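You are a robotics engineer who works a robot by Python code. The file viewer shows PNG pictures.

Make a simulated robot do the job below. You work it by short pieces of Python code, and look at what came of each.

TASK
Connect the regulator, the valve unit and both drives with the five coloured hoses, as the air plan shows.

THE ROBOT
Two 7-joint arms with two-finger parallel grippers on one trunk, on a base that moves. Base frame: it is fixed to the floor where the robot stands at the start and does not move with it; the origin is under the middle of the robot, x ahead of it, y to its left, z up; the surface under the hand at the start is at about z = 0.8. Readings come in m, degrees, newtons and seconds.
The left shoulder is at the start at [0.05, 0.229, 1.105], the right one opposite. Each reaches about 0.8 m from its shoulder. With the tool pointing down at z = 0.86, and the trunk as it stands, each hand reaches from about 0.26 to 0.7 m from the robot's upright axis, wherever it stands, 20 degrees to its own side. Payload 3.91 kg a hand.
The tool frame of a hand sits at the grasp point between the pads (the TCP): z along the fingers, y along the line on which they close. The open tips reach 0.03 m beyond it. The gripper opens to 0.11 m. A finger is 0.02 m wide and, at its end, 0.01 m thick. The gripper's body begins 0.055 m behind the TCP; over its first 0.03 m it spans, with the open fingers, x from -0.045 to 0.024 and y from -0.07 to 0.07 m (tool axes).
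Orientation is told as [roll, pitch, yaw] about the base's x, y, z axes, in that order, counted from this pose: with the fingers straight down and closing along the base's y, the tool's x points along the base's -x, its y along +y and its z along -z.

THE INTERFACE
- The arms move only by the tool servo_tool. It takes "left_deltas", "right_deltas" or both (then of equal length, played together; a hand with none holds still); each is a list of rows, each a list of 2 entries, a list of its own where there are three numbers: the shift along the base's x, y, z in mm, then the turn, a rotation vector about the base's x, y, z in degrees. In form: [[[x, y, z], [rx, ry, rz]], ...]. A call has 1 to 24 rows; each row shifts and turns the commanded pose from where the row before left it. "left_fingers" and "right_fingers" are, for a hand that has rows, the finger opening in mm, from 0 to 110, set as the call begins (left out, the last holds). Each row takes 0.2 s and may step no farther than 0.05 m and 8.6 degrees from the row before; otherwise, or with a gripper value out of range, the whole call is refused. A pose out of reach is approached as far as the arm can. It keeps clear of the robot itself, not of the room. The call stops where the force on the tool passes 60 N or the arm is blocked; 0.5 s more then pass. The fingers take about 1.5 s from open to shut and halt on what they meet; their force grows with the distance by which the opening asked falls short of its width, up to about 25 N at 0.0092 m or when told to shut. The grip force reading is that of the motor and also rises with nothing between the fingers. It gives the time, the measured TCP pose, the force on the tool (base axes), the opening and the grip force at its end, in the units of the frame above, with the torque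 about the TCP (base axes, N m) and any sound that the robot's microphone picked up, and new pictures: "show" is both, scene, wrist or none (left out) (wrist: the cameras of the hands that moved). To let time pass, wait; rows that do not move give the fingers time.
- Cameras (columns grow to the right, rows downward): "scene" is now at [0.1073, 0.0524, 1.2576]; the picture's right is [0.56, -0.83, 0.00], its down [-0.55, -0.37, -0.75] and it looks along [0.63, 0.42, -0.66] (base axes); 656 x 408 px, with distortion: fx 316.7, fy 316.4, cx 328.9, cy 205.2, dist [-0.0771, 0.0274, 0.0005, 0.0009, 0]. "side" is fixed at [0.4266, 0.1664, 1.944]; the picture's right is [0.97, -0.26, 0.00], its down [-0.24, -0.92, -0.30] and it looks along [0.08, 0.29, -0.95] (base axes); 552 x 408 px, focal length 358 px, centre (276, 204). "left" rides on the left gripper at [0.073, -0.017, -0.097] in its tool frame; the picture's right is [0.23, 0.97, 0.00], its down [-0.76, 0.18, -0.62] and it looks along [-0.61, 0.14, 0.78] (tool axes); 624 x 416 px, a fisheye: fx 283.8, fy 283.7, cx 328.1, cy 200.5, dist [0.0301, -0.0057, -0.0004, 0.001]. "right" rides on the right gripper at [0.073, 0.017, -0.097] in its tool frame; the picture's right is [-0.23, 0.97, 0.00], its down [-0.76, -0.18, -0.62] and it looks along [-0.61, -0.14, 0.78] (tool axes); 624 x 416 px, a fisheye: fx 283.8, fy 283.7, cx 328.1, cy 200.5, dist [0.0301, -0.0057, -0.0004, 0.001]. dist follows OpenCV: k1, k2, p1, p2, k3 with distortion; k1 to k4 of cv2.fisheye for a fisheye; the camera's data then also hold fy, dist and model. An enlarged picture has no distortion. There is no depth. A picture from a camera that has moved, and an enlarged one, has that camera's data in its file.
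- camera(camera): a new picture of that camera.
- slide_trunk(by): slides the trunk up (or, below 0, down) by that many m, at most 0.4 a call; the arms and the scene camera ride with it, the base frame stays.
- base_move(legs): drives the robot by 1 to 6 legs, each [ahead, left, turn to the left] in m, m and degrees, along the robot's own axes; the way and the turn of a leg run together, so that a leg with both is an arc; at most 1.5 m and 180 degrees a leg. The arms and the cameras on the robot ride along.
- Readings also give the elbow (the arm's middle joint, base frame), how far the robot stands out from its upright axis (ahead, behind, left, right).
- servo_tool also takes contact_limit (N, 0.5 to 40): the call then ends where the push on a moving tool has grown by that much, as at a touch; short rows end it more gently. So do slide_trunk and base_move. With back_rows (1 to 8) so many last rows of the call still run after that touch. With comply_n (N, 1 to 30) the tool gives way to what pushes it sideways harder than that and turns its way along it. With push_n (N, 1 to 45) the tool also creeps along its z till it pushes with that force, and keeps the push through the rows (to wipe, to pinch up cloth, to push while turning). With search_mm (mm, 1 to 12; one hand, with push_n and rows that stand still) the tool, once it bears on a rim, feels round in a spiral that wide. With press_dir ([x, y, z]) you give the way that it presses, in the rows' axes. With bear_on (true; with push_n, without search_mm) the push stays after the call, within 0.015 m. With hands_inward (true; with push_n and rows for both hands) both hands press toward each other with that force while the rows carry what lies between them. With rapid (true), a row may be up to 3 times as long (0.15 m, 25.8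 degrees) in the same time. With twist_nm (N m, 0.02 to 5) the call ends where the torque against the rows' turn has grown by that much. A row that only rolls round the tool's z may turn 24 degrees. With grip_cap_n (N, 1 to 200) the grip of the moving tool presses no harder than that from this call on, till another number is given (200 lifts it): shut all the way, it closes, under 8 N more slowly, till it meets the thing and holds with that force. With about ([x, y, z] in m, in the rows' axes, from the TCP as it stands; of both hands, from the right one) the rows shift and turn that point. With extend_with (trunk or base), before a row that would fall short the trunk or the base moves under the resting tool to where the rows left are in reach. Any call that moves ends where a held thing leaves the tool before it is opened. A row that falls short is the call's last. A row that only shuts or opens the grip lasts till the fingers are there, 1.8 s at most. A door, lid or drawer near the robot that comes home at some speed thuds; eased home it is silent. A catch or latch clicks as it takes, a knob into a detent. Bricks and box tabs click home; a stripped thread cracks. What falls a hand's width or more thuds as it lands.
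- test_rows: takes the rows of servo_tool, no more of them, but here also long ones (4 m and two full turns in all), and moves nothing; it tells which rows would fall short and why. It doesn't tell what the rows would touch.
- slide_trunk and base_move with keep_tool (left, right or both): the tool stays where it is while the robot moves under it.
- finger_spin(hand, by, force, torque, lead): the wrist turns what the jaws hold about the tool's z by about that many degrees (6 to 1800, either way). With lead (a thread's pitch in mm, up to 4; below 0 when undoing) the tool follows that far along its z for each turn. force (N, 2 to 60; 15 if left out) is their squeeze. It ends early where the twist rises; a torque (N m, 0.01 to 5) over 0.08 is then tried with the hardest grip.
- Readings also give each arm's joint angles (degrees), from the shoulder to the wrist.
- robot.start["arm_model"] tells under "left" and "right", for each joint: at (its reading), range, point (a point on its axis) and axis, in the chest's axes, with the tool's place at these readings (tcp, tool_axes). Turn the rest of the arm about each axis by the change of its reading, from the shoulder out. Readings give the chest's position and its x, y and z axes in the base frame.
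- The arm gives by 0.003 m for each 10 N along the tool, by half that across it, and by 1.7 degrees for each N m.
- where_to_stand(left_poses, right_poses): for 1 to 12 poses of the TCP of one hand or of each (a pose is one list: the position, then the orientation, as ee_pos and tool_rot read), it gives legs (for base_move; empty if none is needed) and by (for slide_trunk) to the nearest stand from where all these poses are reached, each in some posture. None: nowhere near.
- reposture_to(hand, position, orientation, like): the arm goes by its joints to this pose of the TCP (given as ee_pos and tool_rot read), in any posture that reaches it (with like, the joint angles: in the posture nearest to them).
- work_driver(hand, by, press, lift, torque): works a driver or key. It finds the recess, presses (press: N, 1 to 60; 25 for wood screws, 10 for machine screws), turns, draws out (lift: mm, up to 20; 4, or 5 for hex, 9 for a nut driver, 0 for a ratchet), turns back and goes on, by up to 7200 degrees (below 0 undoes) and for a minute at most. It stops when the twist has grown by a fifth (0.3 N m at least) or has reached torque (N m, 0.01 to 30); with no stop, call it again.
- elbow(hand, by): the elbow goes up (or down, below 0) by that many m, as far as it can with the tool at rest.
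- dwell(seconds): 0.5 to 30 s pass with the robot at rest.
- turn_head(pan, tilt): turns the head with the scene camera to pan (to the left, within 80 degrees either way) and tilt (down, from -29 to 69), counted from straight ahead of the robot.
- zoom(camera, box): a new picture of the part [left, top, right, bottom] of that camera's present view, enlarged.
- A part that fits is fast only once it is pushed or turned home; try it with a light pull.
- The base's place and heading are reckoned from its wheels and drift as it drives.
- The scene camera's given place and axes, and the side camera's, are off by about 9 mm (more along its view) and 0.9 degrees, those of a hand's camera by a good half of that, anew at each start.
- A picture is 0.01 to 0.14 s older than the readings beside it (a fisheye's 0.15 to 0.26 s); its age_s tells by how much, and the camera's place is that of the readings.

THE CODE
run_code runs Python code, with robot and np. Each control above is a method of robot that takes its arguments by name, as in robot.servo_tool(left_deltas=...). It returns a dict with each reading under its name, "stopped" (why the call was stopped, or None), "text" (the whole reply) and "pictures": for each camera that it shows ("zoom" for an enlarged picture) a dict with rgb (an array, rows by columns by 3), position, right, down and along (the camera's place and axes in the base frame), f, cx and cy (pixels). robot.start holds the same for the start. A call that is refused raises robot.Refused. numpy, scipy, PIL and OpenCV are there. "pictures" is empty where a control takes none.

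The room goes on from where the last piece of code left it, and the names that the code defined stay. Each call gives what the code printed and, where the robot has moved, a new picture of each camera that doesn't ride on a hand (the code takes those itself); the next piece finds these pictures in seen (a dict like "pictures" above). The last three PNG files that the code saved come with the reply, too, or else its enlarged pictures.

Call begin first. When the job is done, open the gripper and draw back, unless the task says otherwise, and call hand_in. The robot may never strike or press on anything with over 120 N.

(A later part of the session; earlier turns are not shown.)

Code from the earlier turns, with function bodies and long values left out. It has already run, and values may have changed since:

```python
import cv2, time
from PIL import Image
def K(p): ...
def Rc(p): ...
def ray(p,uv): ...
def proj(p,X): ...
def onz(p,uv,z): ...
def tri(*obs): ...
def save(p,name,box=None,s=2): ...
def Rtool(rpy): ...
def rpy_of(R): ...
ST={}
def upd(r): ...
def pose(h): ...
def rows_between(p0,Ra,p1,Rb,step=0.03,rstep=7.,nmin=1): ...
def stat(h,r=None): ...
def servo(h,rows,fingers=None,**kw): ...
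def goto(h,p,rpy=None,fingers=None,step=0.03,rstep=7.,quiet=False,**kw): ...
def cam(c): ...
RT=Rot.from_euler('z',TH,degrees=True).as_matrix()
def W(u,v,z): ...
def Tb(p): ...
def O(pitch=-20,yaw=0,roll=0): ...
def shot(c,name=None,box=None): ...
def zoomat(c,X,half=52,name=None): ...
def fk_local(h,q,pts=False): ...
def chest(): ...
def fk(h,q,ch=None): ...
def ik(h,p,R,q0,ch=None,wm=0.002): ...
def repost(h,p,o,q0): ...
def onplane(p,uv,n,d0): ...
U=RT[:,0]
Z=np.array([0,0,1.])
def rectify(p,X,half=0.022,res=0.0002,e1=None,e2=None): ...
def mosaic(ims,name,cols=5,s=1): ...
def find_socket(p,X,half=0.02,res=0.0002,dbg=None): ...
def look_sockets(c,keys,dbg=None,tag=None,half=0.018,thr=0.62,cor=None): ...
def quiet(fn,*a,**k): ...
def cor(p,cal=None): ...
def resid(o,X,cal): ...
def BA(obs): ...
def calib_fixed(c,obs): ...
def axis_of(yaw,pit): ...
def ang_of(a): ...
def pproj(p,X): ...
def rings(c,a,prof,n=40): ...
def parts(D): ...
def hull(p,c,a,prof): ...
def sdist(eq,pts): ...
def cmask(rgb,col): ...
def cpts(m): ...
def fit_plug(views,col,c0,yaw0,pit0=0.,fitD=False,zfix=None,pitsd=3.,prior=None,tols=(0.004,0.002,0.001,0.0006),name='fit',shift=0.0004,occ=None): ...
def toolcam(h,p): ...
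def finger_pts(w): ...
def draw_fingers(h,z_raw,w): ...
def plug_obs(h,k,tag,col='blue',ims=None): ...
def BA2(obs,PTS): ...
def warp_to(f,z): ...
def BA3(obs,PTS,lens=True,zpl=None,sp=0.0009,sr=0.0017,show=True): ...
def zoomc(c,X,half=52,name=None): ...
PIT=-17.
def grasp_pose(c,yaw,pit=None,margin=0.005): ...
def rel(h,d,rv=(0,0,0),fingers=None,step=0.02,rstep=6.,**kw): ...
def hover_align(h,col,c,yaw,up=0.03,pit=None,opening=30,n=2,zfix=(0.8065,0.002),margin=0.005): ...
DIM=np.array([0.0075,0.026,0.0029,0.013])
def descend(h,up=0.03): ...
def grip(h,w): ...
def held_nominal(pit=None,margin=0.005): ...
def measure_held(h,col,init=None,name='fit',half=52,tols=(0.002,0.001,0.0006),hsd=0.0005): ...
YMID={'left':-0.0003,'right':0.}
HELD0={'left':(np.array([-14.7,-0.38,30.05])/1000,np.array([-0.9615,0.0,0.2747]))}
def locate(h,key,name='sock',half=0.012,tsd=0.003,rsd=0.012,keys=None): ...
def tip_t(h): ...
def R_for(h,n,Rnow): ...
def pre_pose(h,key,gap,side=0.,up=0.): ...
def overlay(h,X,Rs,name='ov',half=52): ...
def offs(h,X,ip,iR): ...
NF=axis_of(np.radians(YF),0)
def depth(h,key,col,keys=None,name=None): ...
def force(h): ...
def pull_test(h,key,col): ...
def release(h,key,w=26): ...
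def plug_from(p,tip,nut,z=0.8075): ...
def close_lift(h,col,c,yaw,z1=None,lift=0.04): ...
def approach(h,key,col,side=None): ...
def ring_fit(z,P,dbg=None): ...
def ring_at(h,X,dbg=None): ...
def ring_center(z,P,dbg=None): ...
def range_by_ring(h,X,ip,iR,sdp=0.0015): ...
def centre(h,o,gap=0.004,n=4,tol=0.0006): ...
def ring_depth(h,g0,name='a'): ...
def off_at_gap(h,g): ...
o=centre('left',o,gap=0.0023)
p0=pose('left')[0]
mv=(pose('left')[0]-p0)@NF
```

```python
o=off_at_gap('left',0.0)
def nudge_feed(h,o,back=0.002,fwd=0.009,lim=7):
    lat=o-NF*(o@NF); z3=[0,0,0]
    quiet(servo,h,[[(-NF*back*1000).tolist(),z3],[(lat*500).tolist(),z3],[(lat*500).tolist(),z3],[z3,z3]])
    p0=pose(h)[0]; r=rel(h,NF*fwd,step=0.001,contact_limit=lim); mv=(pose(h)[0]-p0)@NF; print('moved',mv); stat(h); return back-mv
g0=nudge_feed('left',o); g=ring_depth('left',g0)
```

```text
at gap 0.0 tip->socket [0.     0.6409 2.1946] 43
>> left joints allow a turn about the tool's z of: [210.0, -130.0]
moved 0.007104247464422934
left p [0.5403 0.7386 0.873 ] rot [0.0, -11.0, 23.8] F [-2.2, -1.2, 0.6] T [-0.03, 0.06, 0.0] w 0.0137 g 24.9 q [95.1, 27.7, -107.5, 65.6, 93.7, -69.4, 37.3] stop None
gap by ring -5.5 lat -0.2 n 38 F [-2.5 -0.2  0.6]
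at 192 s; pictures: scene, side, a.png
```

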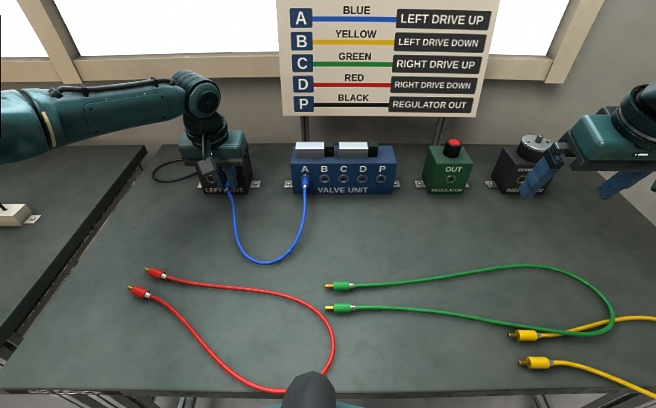

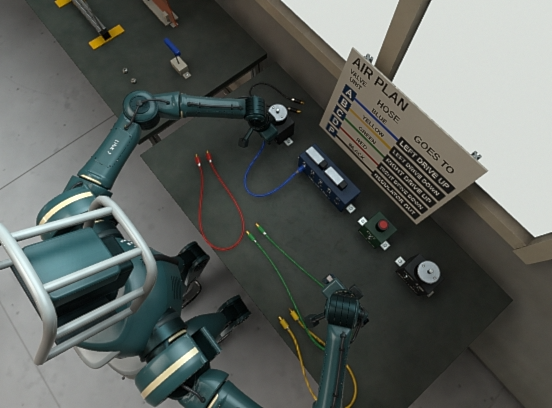

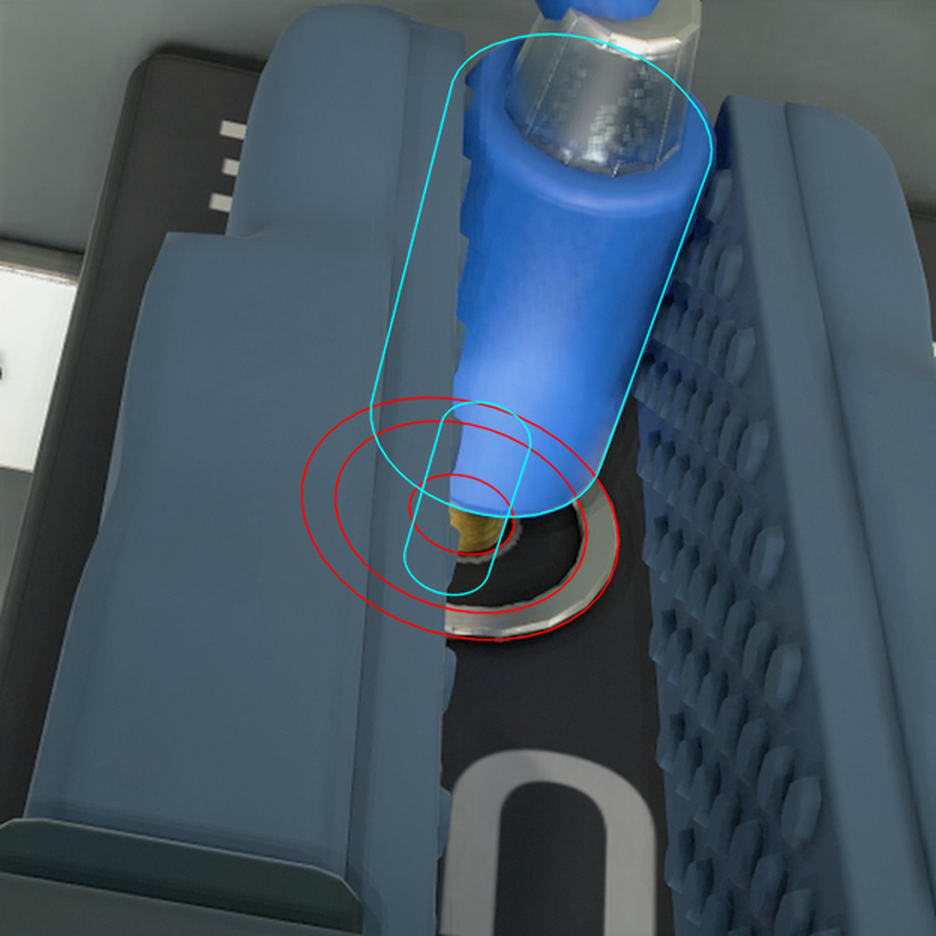

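```python
def push_home(h,g):
    snapped=False; tot=0
    d=(0.014+g)+0.004
    for i in range(4):
        F=Tb(ST[h+'_contact_force'])[0]
        r=rel(h,NF*d,step=0.001,contact_limit=float(np.clip(22+F,3,22))); snapped|=('snap' in r['text']); F=force(h); print('F',F,'p',Tb(pose(h)[0]))
        if snapped or F[0]<-19: break
        d=0.002
    return snapped
ok=push_home('left',g); print(ok)
g=ring_depth('left',-0.0135)
```

```text
>> left joints allow a turn about the tool's z of: [200.0, -140.0] | heard: snap
F [-18.5351   2.1331   2.3   ] p [0.8103 0.4411 0.8729]
True
gap by ring -14.3 lat 0.1 n 27 F [-18.5   2.1   2.3]
at 195 s; pictures: scene, side, a.png
```

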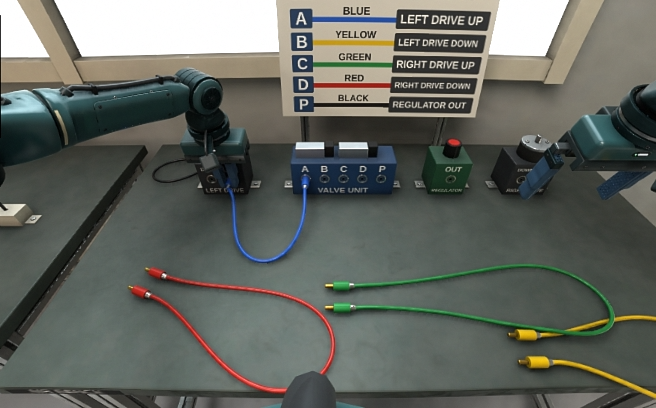

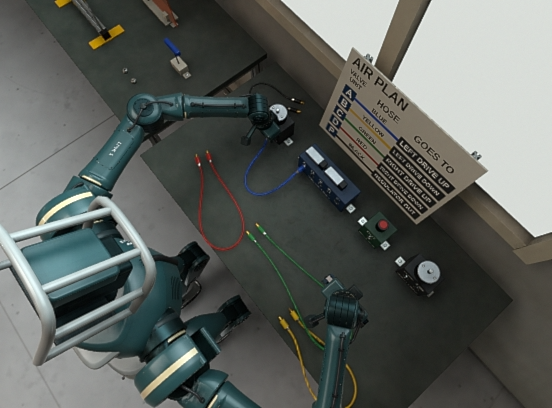

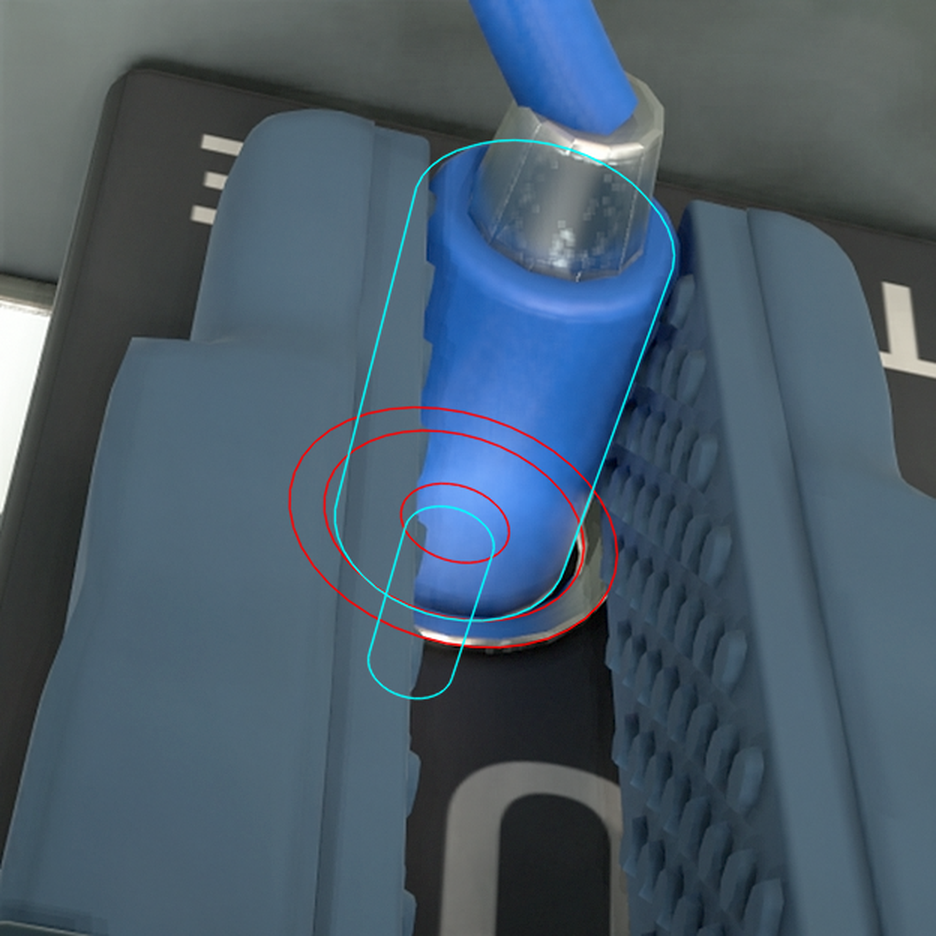

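```python
def pull_test(h):
    F=force(h); log=[F[0]]
    for i in range(12):
        if F[0]>3.0: break
        st=float(np.clip((3.8-F[0])*0.00028,0.0006,0.004)); quiet(rel,h,-NF*st,step=0.002); F=force(h); log.append(F[0])
    print('pull',np.round(log,1)); g=ring_depth(h,-0.0135,'pull')
    quiet(rel,h,NF*max(F[0],0)*0.0004); print('rest',force(h)); return g
g=pull_test('left')
if g<-0.0125:
    release('left','LU'); quiet(goto,'left',W(0.64,0.52,1.0),O(-17,0))
    upd(robot.turn_head(pan=-25,tilt=45))
    z1=zoomc('scene',W(0.50,-0.12,0.8075),110); save(z1,'a',s=1.8)
    z2=zoomc('scene',W(0.78,0.38,0.83),80); save(z2,'b',s=1.5)
```

```text
pull [-17.1  -6.8  -0.6   5.5]
gap by ring -14.5 lat 0.1 n 25 F [ 5.5 -0.3 -1.3]
rest [0.1869 1.3472 0.9   ]
>> left joints allow a turn about the tool's z of: [210.0, -130.0]
left p [0.4902 0.7179 0.9283] rot [0.1, -11.4, 23.9] F [0.9, -0.2, -0.3] T [-0.03, 0.03, 0.01] w 0.0257 g 0.0 q [101.6, 36.8, -105.6, 84.7, 91.7, -74.5, 46.9] stop None
at 206 s; pictures: scene, side, pull.png, a.png, b.png
```

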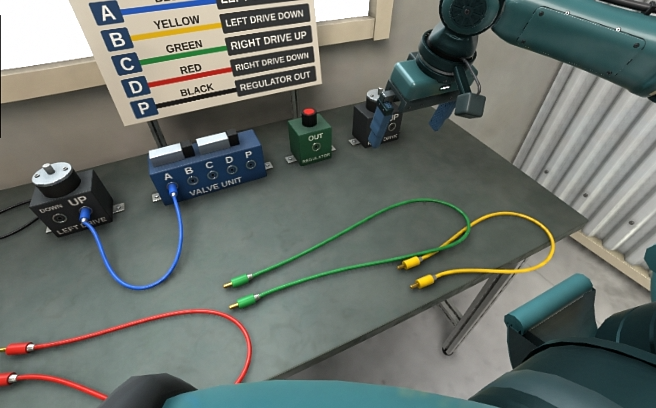

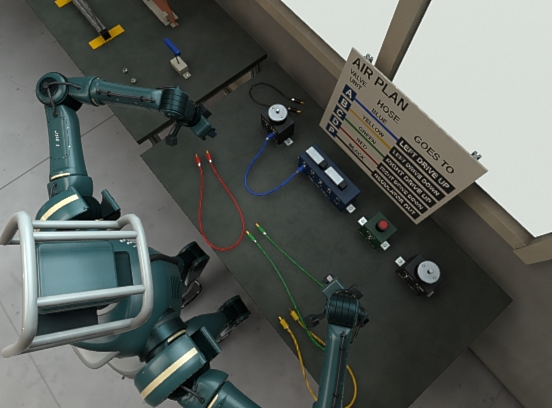

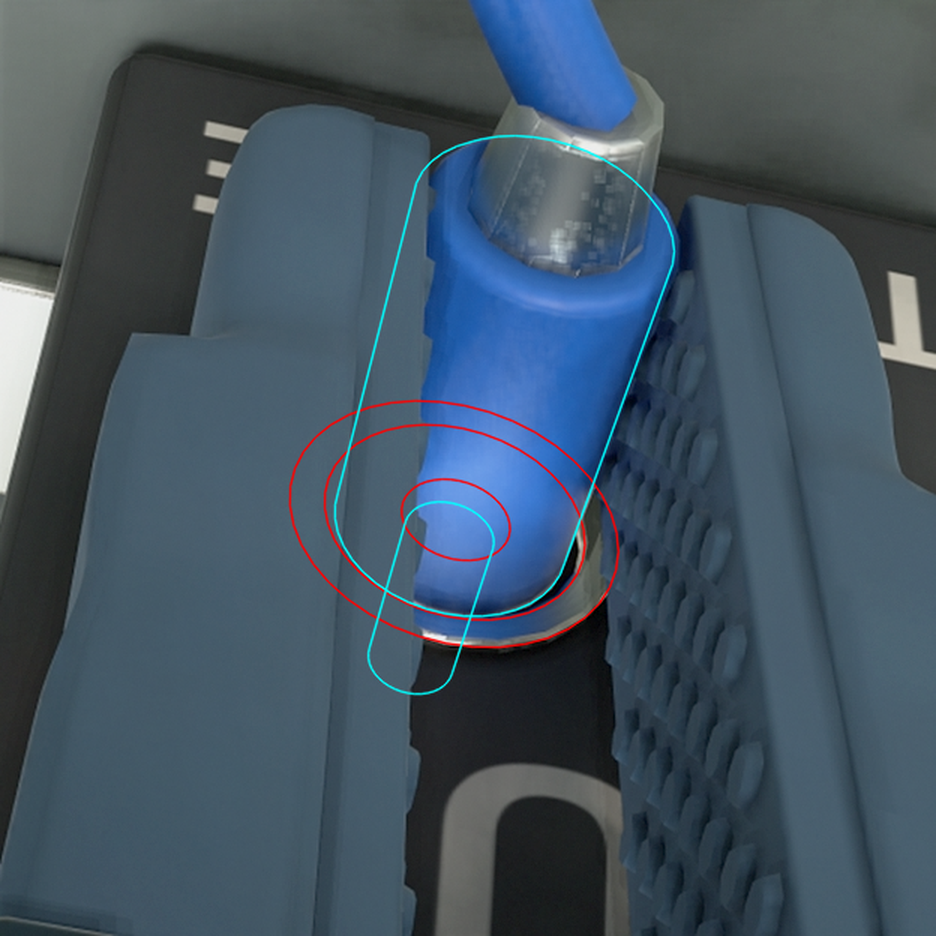

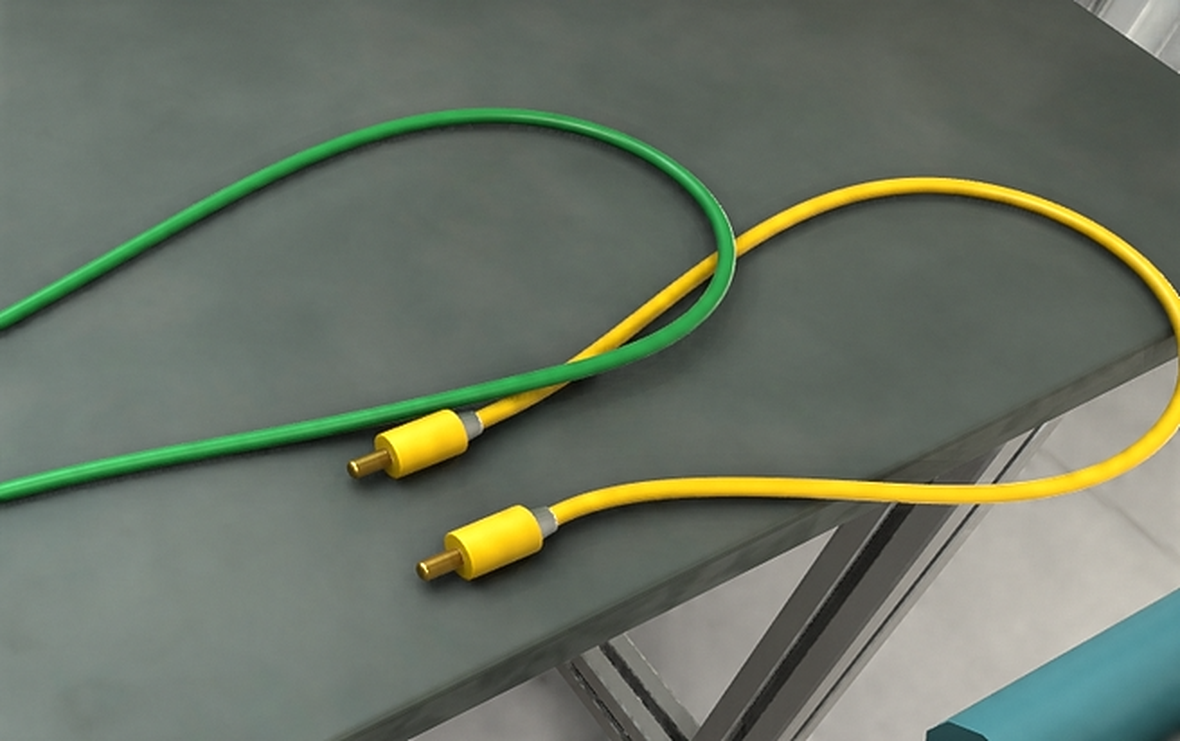

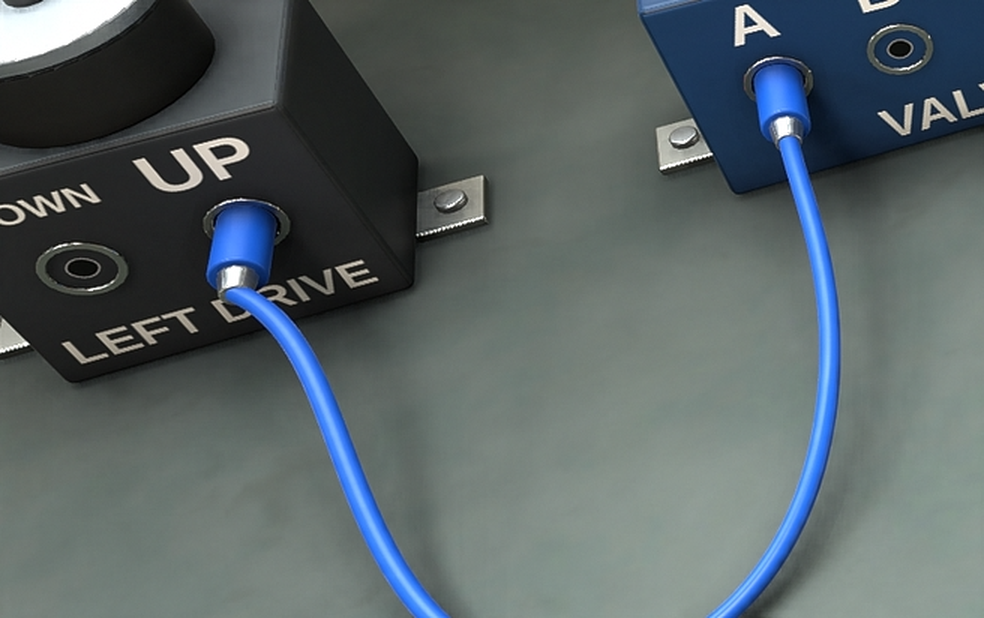

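```python
def topview(p,u0=0.38,u1=0.90,v0=-0.45,v1=0.70,z=0.805,res=0.001,name='top',grid=True):
    us=np.arange(u1,u0,-res); vv=np.arange(v1,v0,-res); A,B=np.meshgrid(us,vv,indexing='ij')
    P=np.stack([A,B,np.full_like(A,z)],-1).reshape(-1,3)@RT.T; uv=pproj(p,P).reshape(*A.shape,2).astype(np.float32)
    c=(P-p['position'])@Rc(p); bad=(c[:,2]<0.3*np.linalg.norm(c,axis=1)).reshape(A.shape); uv[bad]=-10
    im=cv2.remap(p['rgb'],uv[...,0],uv[...,1],cv2.INTER_CUBIC)
    if grid:
        for u in np.arange(np.ceil(u0*10)/10,u1,0.1):
            for v in np.arange(np.ceil(v0*10)/10,v1,0.1):
                q=(int(round((v1-v)/res)),int(round((u1-u)/res))); cv2.drawMarker(im,q,(255,255,255),cv2.MARKER_CROSS,7,1)
        for u in np.arange(np.ceil(u0*10)/10,u1,0.1): cv2.putText(im,'%.1f'%u,(2,int((u1-u)/res)+4),0,0.45,(255,255,255),1)
        for v in np.arange(np.ceil(v0*10)/10,v1,0.1): cv2.putText(im,'%.1f'%v,(int((v1-v)/res)-12,im.shape[0]-4),0,0.45,(255,255,255),1)
    if name: Image.fromarray(im).save(name+'.png')
    return im
topview(cor(shot('scene')),res=0.0008);
```

```text
at 206 s; pictures: top.png
```

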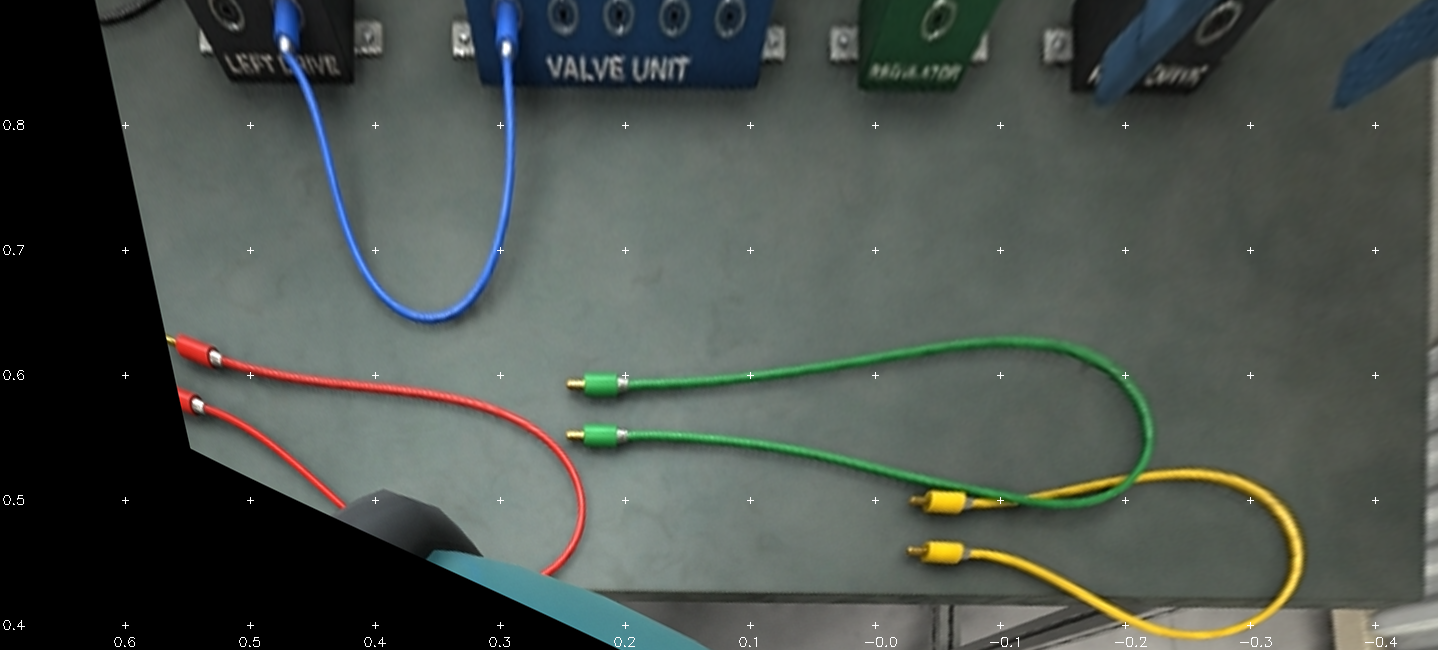

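```python
goto('right',W(0.572,-0.217,0.87),O(0,0),fingers=30)
z=zoomc('right',W(0.572,-0.217,0.805),90)
im=topview(z,0.50,0.64,-0.29,-0.15,z=0.805,res=0.00025,name=None,grid=False)
t=Tb(z['ip']); print(t); cv2.drawMarker(im,(int((-0.15-t[1])/0.00025),int((0.64-t[0])/0.00025)),(255,0,0),cv2.MARKER_CROSS,30,1)
mosaic([im,z['rgb']],'a')
```

```text
>> right joints allow a turn about the tool's z of: [150.0, -190.0]
right p [0.611  0.0464 0.8696] rot [0.2, -0.4, 25.0] F [-0.6, -0.1, 0.0] T [0.0, -0.02, -0.02] w 0.0298 g 0.1 q [88.4, 83.6, -95.9, 101.4, 88.4, -82.3, 17.4] stop None
[ 0.5733 -0.2154  0.8683]
at 208 s; pictures: scene, side, a.png
```

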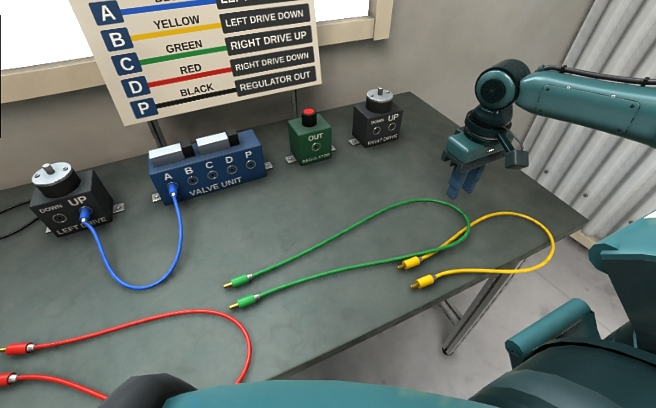

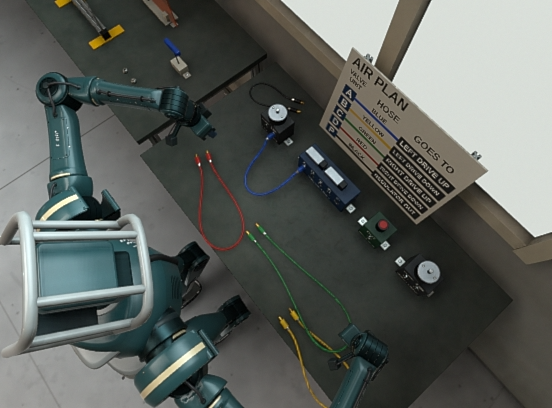

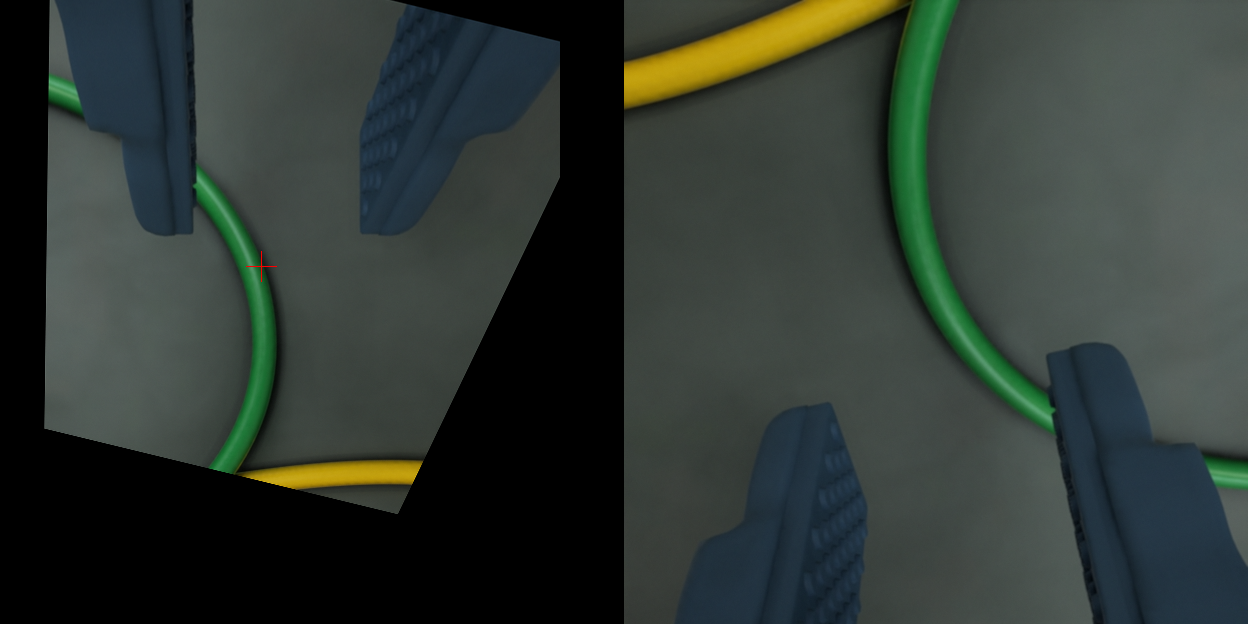

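```python
quiet(rel,'right',-0.015*U-0.008*Z); descend('right')
quiet(servo,'right',[[[0,0,0],[0,0,0]]],0,grip_cap_n=9); stat('right')
quiet(rel,'right',0.05*Z,step=0.008)
goto('right',W(0.69,-0.185,0.875),O(0,18),step=0.012)
topview(cor(shot('scene')),res=0.0008);
```

```text
touch 0.8295 [-0.4, 0.2, 0.2]
right p [0.5961 0.0396 0.8317] rot [0.0, -0.5, 25.1] F [0.4, 0.4, 0.5] T [0.04, -0.01, 0.0] w 0.0298 g 0.1 q [83.5, 85.1, -97.9, 103.2, 86.1, -75.8, 18.2] stop None
right p [0.5961 0.0396 0.8319] rot [0.0, -0.5, 25.1] F [0.3, 0.2, -0.3] T [-0.01, 0.02, 0.01] w 0.0049 g 9.9 q [83.5, 85.1, -97.9, 103.2, 86.1, -75.8, 18.2] stop None
>> right joints allow a turn about the tool's z of: [170.0, -170.0]
right p [0.704  0.1254 0.8753] rot [-0.1, 0.0, 43.0] F [-0.4, 0.2, -0.3] T [0.01, 0.02, 0.02] w 0.0049 g 9.8 q [85.5, 60.6, -90.9, 76.4, 88.8, -84.8, -2.6] stop None
at 221 s; pictures: scene, side, top.png
```

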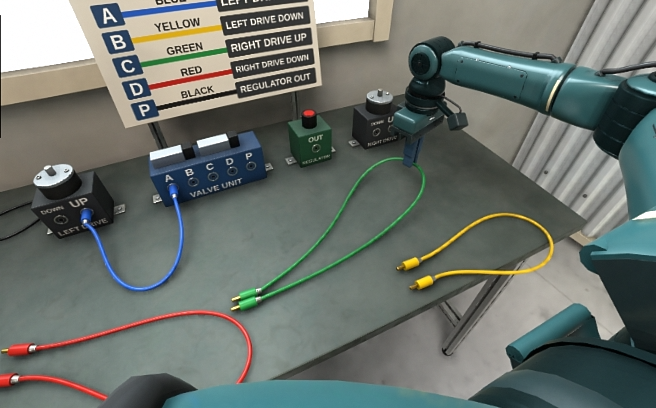

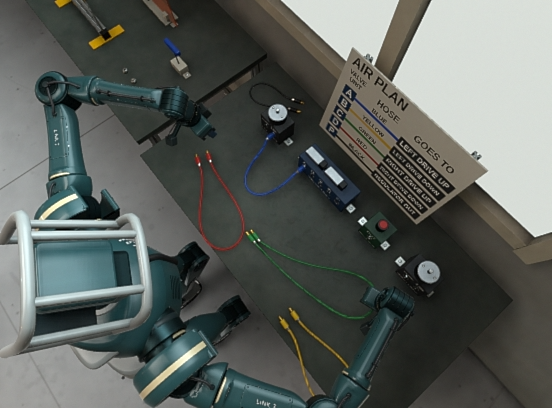

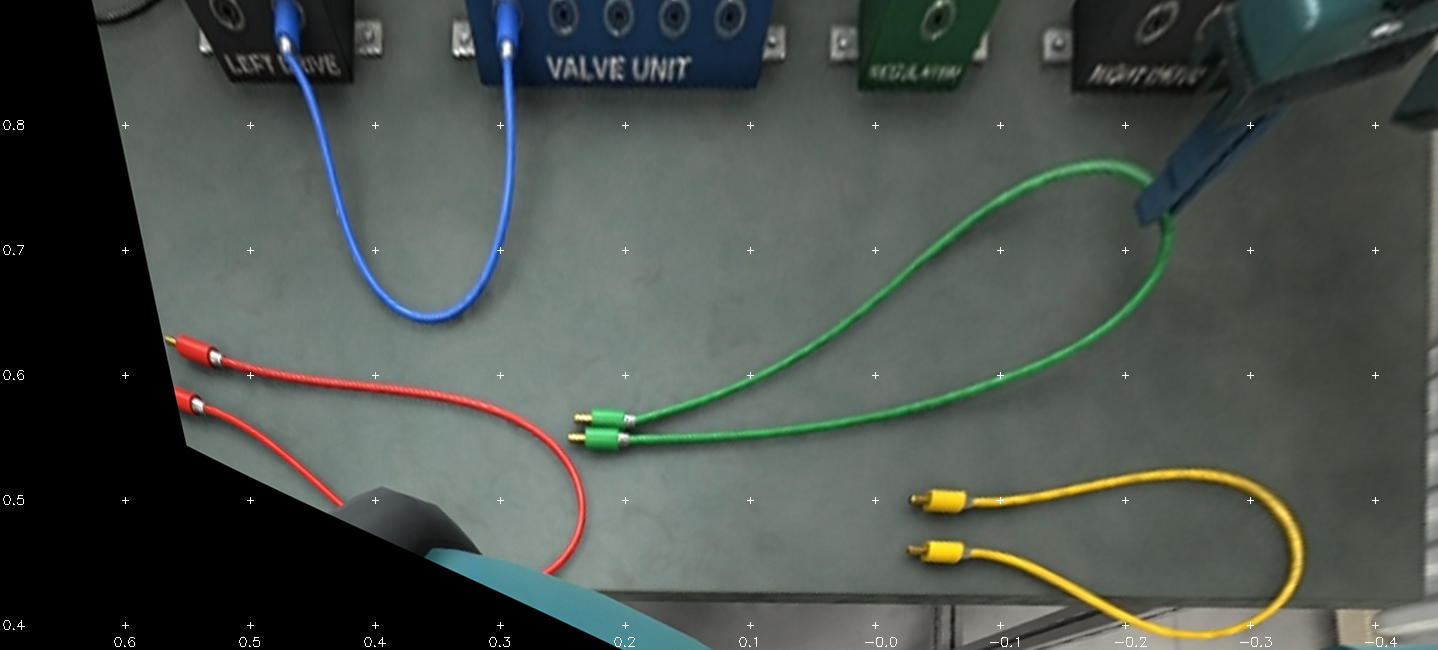

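```python
goto('right',W(0.68,-0.31,0.865),O(0,8),step=0.012)
quiet(rel,'right',-0.03*Z,step=0.006,contact_limit=4); stat('right')
quiet(servo,'right',[[[0,0,0],[0,0,0]]],30,grip_cap_n=200)
quiet(rel,'right',0.07*Z)
yb=88.; cb=W(0.499,-0.042,0.8075)
p,o=grasp_pose(cb,yb); 
goto('right',p+[0,0,0.08],o,fingers=28)
topview(cor(shot('scene')),res=0.0008);
```

```text
>> right joints allow a turn about the tool's z of: [180.0, -150.0]
right p [0.7459 0.0065 0.8658] rot [0.1, 0.3, 32.9] F [-0.4, -0.6, -0.6] T [0.02, -0.01, 0.0] w 0.0049 g 9.6 q [83.6, 62.5, -89.3, 54.9, 90.5, -84.5, -16.0] stop None
right p [0.7477 0.007  0.8346] rot [0.1, 0.3, 32.9] F [-0.7, -0.3, -1.1] T [-0.02, 0.01, 0.03] w 0.0049 g 9.9 q [81.7, 61.4, -92.9, 53.3, 93.0, -79.8, -16.7] stop None
>> right joints allow a turn about the tool's z of: [220.0, -120.0]
right p [0.4789 0.1496 0.9122] rot [-0.1, -16.7, 113.1] F [0.4, 0.2, 0.3] T [0.0, 0.0, -0.02] w 0.0282 g 0.0 q [81.5, 89.9, -83.4, 128.7, 101.8, -77.9, -51.3] stop None
at 230 s; pictures: scene, side, top.png
```

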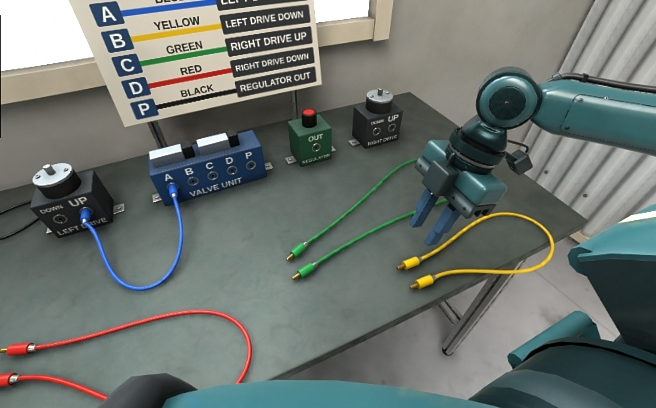

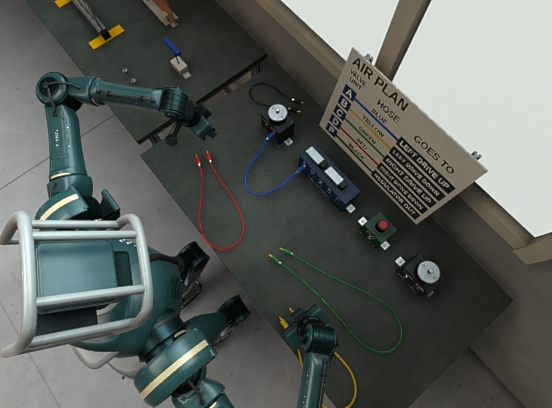

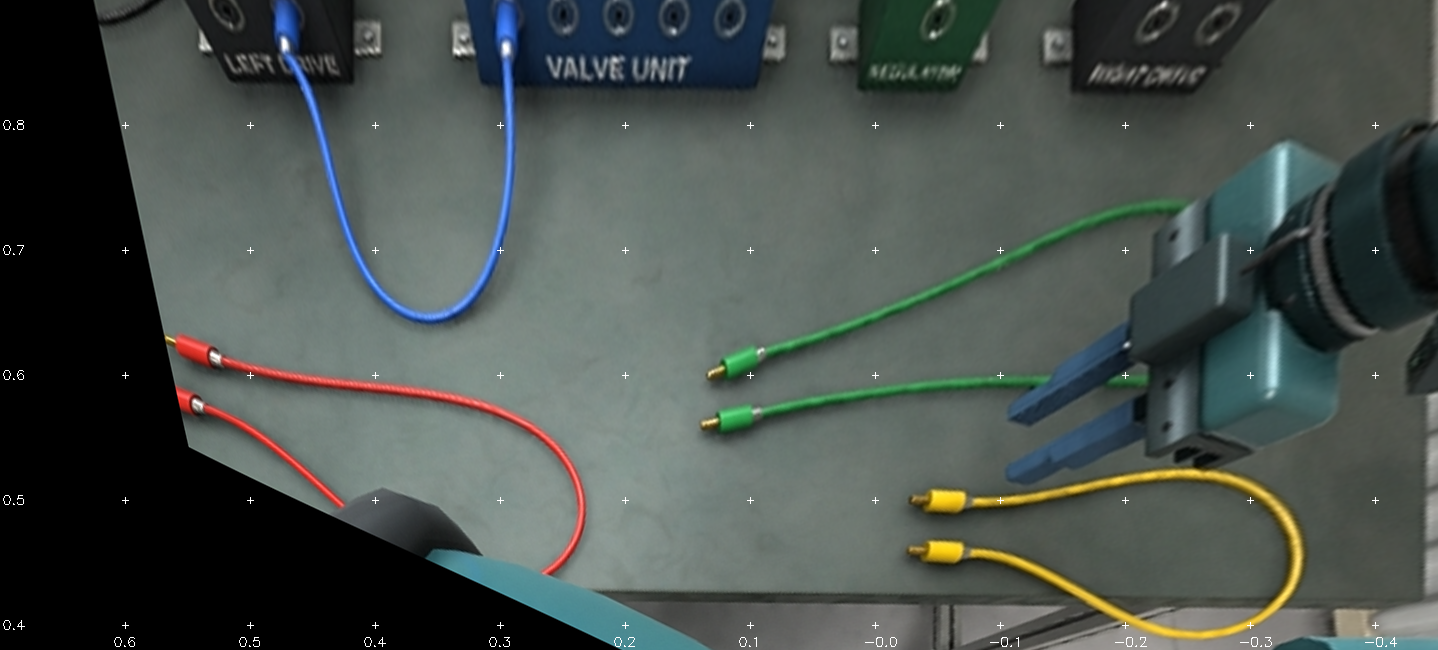

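```python
cb,yb=hover_align('right','yellow',cb,yb,zfix=(0.8075,0.001),opening=28)
zr=shot('right',None,[240,100,370,186]); im=draw_fingers('right',zr,ST['right_gripper_width']); Image.fromarray(im).resize((936,936)).save('a.png')
```

```text
>> right joints allow a turn about the tool's z of: [220.0, -120.0]
plug face [ 0.4996 -0.0424  0.8106] yaw,pitch 87.6 0.6 D [ 7.5 26.   2.9 13. ] shifts [0. 0.] n [(252, 53)]
corr [-1.5579 -2.8468  0.4751] [-0.2939 -0.1504 -0.5981]
plug face [ 0.4989 -0.0435  0.811 ] yaw,pitch 87.5 0.2 D [ 7.5 26.   2.9 13. ] shifts [0. 0.] n [(251, 52)]
corr [-0.9201 -1.7472  0.2665] [ 0.338  -0.1067 -0.096 ]
right p [0.4799 0.1477 0.8646] rot [0.2, -17.3, 112.3] F [-0.2, -0.5, -0.5] T [0.01, -0.02, 0.02] w 0.0282 g 0.0 q [75.2, 89.5, -87.6, 127.4, 96.2, -69.5, -52.8] stop None
at 232 s; pictures: scene, side, fit.png, a.png
```

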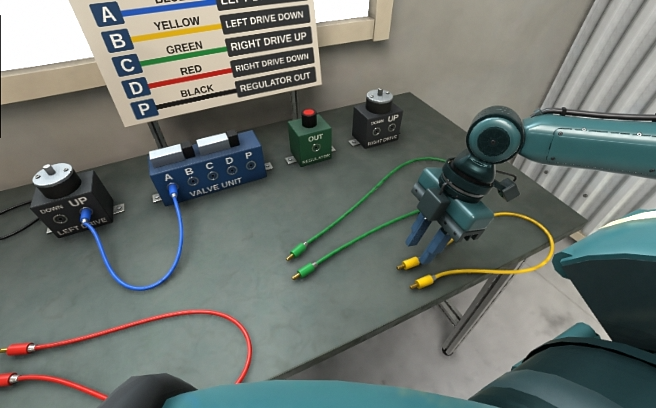

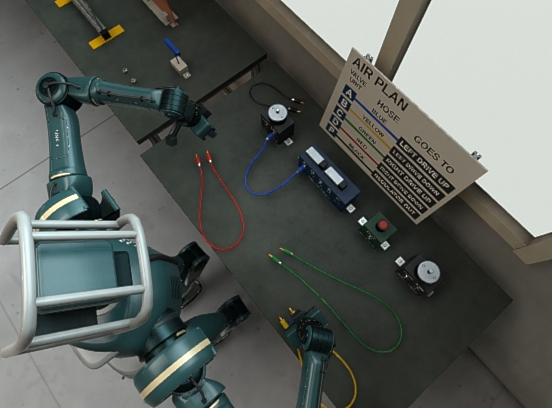

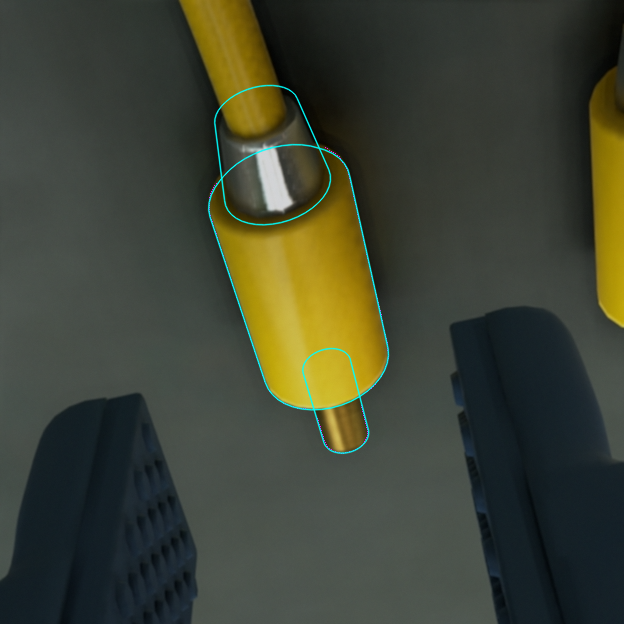

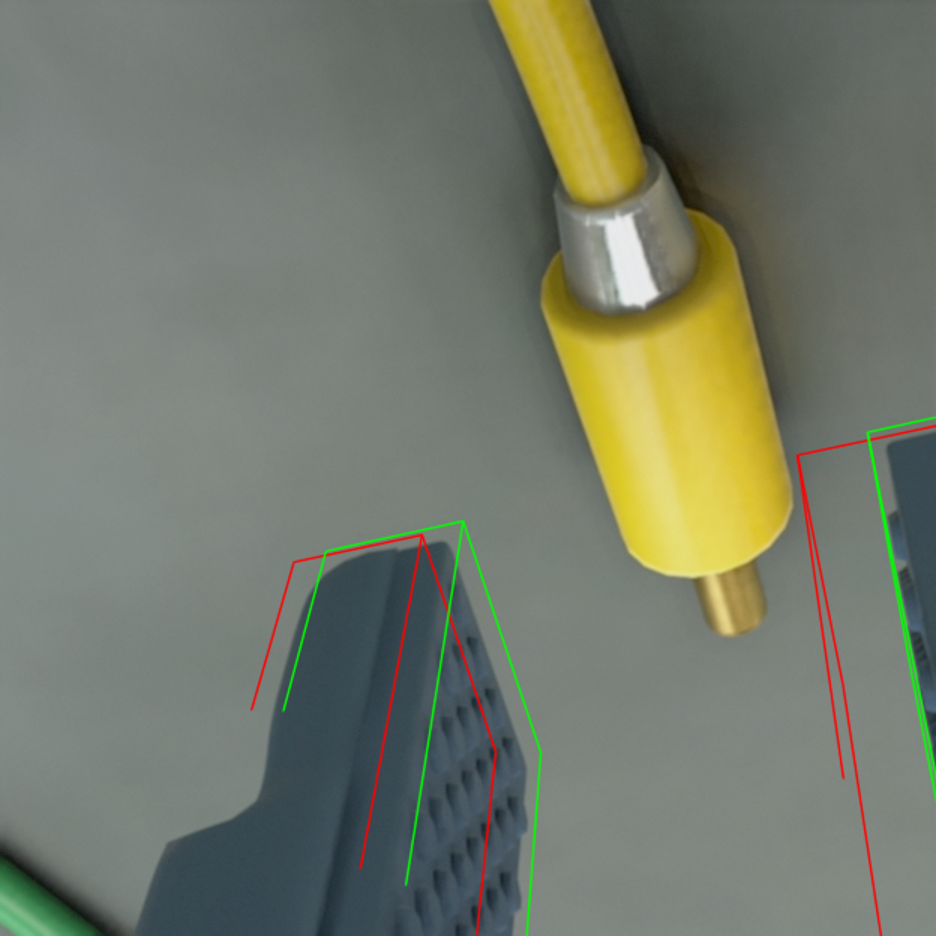

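```python
descend('right')
z1=zoomc('right',cb,62); z2=zoomc('scene',cb,50); mosaic([z1['rgb'],z2['rgb']],'a')
close_lift('right','yellow',cb,yb,z1,lift=0.03)
```

```text
touch 0.832 [-0.7, -0.7, 0.5]
right p [0.4796 0.1473 0.8333] rot [0.2, -17.2, 112.4] F [-0.5, -0.6, -0.7] T [-0.01, 0.0, -0.02] w 0.0282 g 0.2 q [71.3, 88.0, -90.0, 125.8, 92.5, -64.6, -53.4] stop None
plug face [ 0.4999 -0.0429  0.8113] yaw,pitch 87.4 0.1 D [ 7.5 26.   2.9 13. ] shifts [0. 0.] n [(263, 36)]
in tool [-18.2056  -0.8     26.7243] [-0.9565  0.0008  0.2917]
w 0.0138
>> right joints allow a turn about the tool's z of: [220.0, -120.0]
right p [0.4793 0.1471 0.8631] rot [0.1, -17.2, 112.4] F [-0.3, -0.7, -0.5] T [-0.01, -0.01, 0.03] w 0.0138 g 24.9 q [73.9, 89.5, -86.5, 127.4, 95.9, -69.3, -52.8] stop None
held face [-17.1689   0.5758  27.1129] axis [-0.9552  0.0037  0.2961] tip [-29.586    0.6235  30.9619] yaw,pitch 87.5 -0.2
at 239 s; pictures: scene, side, a.png, held.png
```

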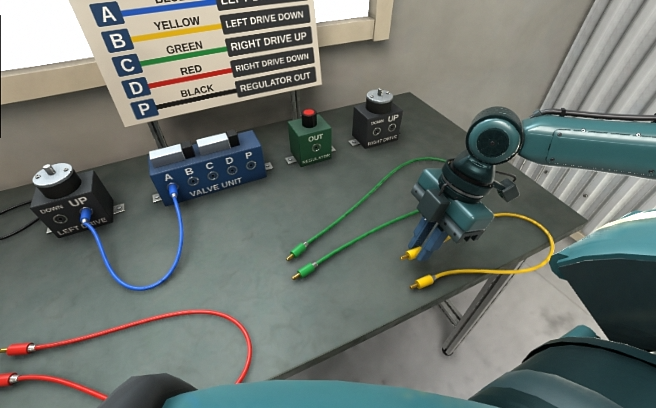

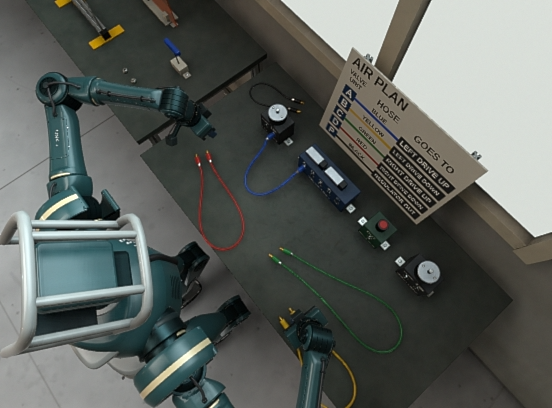

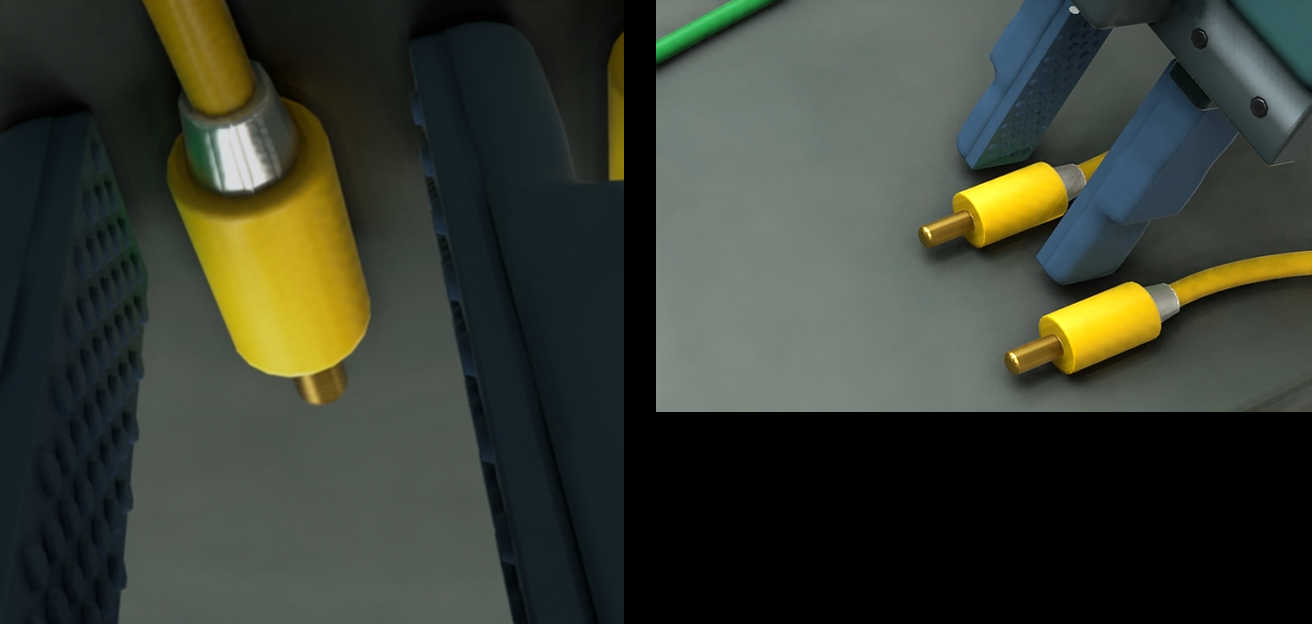

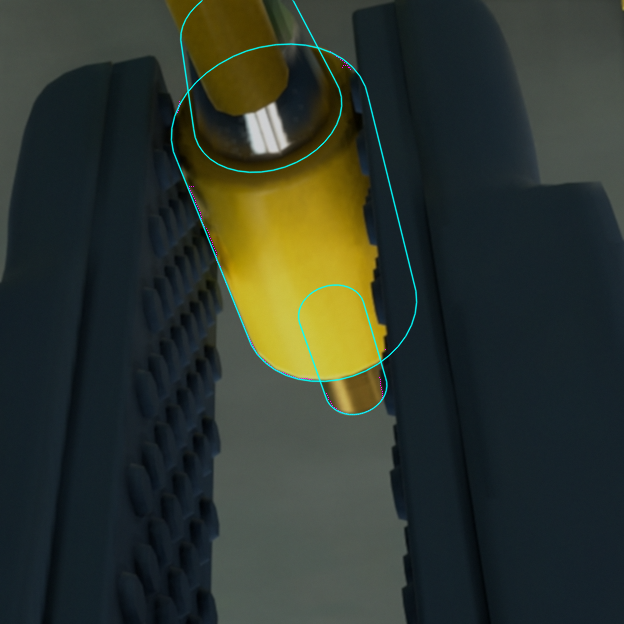

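```python
DIM0=np.array([0.0075,0.026,0.0029,0.013]); HGT={'left':-0.0244,'right':-0.0234}
def gauge(h,z1,col,c,yaw):
    global DIM
    DIM=DIM0.copy()
    c_,a_,_=fit_plug([z1],col,c,yaw,0,shift=1e-5,pitsd=3.,name='pre')
    mid=c_-0.013*a_; cp=z1['position']; sc=(z1['ip'][2]+HGT[h]-cp[2])/(mid[2]-cp[2]); c_=cp+(c_-cp)*sc; DIM=DIM0*sc
    ct=z1['iR'].T@(c_-z1['ip']); at=z1['iR'].T@a_; print('scale %.3f'%sc,'in tool',ct*1000,at); at[1]=0; at/=np.linalg.norm(at); ct[1]=YMID[h]
    HELD0[h]=(ct,at)
def close_lift(h,col,c,yaw,z1=None,lift=0.04):
    z1=z1 or zoomc(h,c,62); gauge(h,z1,col,c,yaw)
    quiet(grip,h,0); print('w',ST[h+'_gripper_width'])
    r=rel(h,[0,0,lift],step=0.007); stat(h); measure_held(h,col,HELD0[h],name='held')
YMID['right']=0.0
gauge('right',z1,'yellow',cb,yb); measure_held('right','yellow',HELD0['right'],name='held')
goto('right',W(0.515,0.03,0.885),O(PIT,85),step=0.012,quiet=True)
goto('right',W(0.56,0.15,0.90),O(PIT,65),step=0.012)
topview(cor(shot('scene')),res=0.0008);
```

```text
plug face [ 0.4999 -0.043   0.8113] yaw,pitch 87.3 0.1 D [ 7.5 26.   2.9 13. ] shifts [-0.  0.] n [(263, 35)]
scale 1.038 in tool [-21.4597  -1.3284  31.0441] [-0.9564  0.0006  0.2922]
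held face [-20.0999   0.1588  31.1221] axis [-0.9546  0.0005  0.2981] tip [-32.9852   0.1659  35.1454] yaw,pitch 87.3 -0.3
>> right joints allow a turn about the tool's z of: [190.0, -140.0]
>> right joints allow a turn about the tool's z of: [160.0, -180.0]
right p [0.4447 0.3738 0.9008] rot [0.3, -17.6, 90.2] F [0.0, -0.3, -0.6] T [0.02, 0.01, 0.01] w 0.0138 g 24.9 q [81.2, 45.7, -84.8, 124.5, 80.7, -75.3, 13.0] stop None
at 245 s; pictures: scene, side, pre.png, held.png, top.png
```

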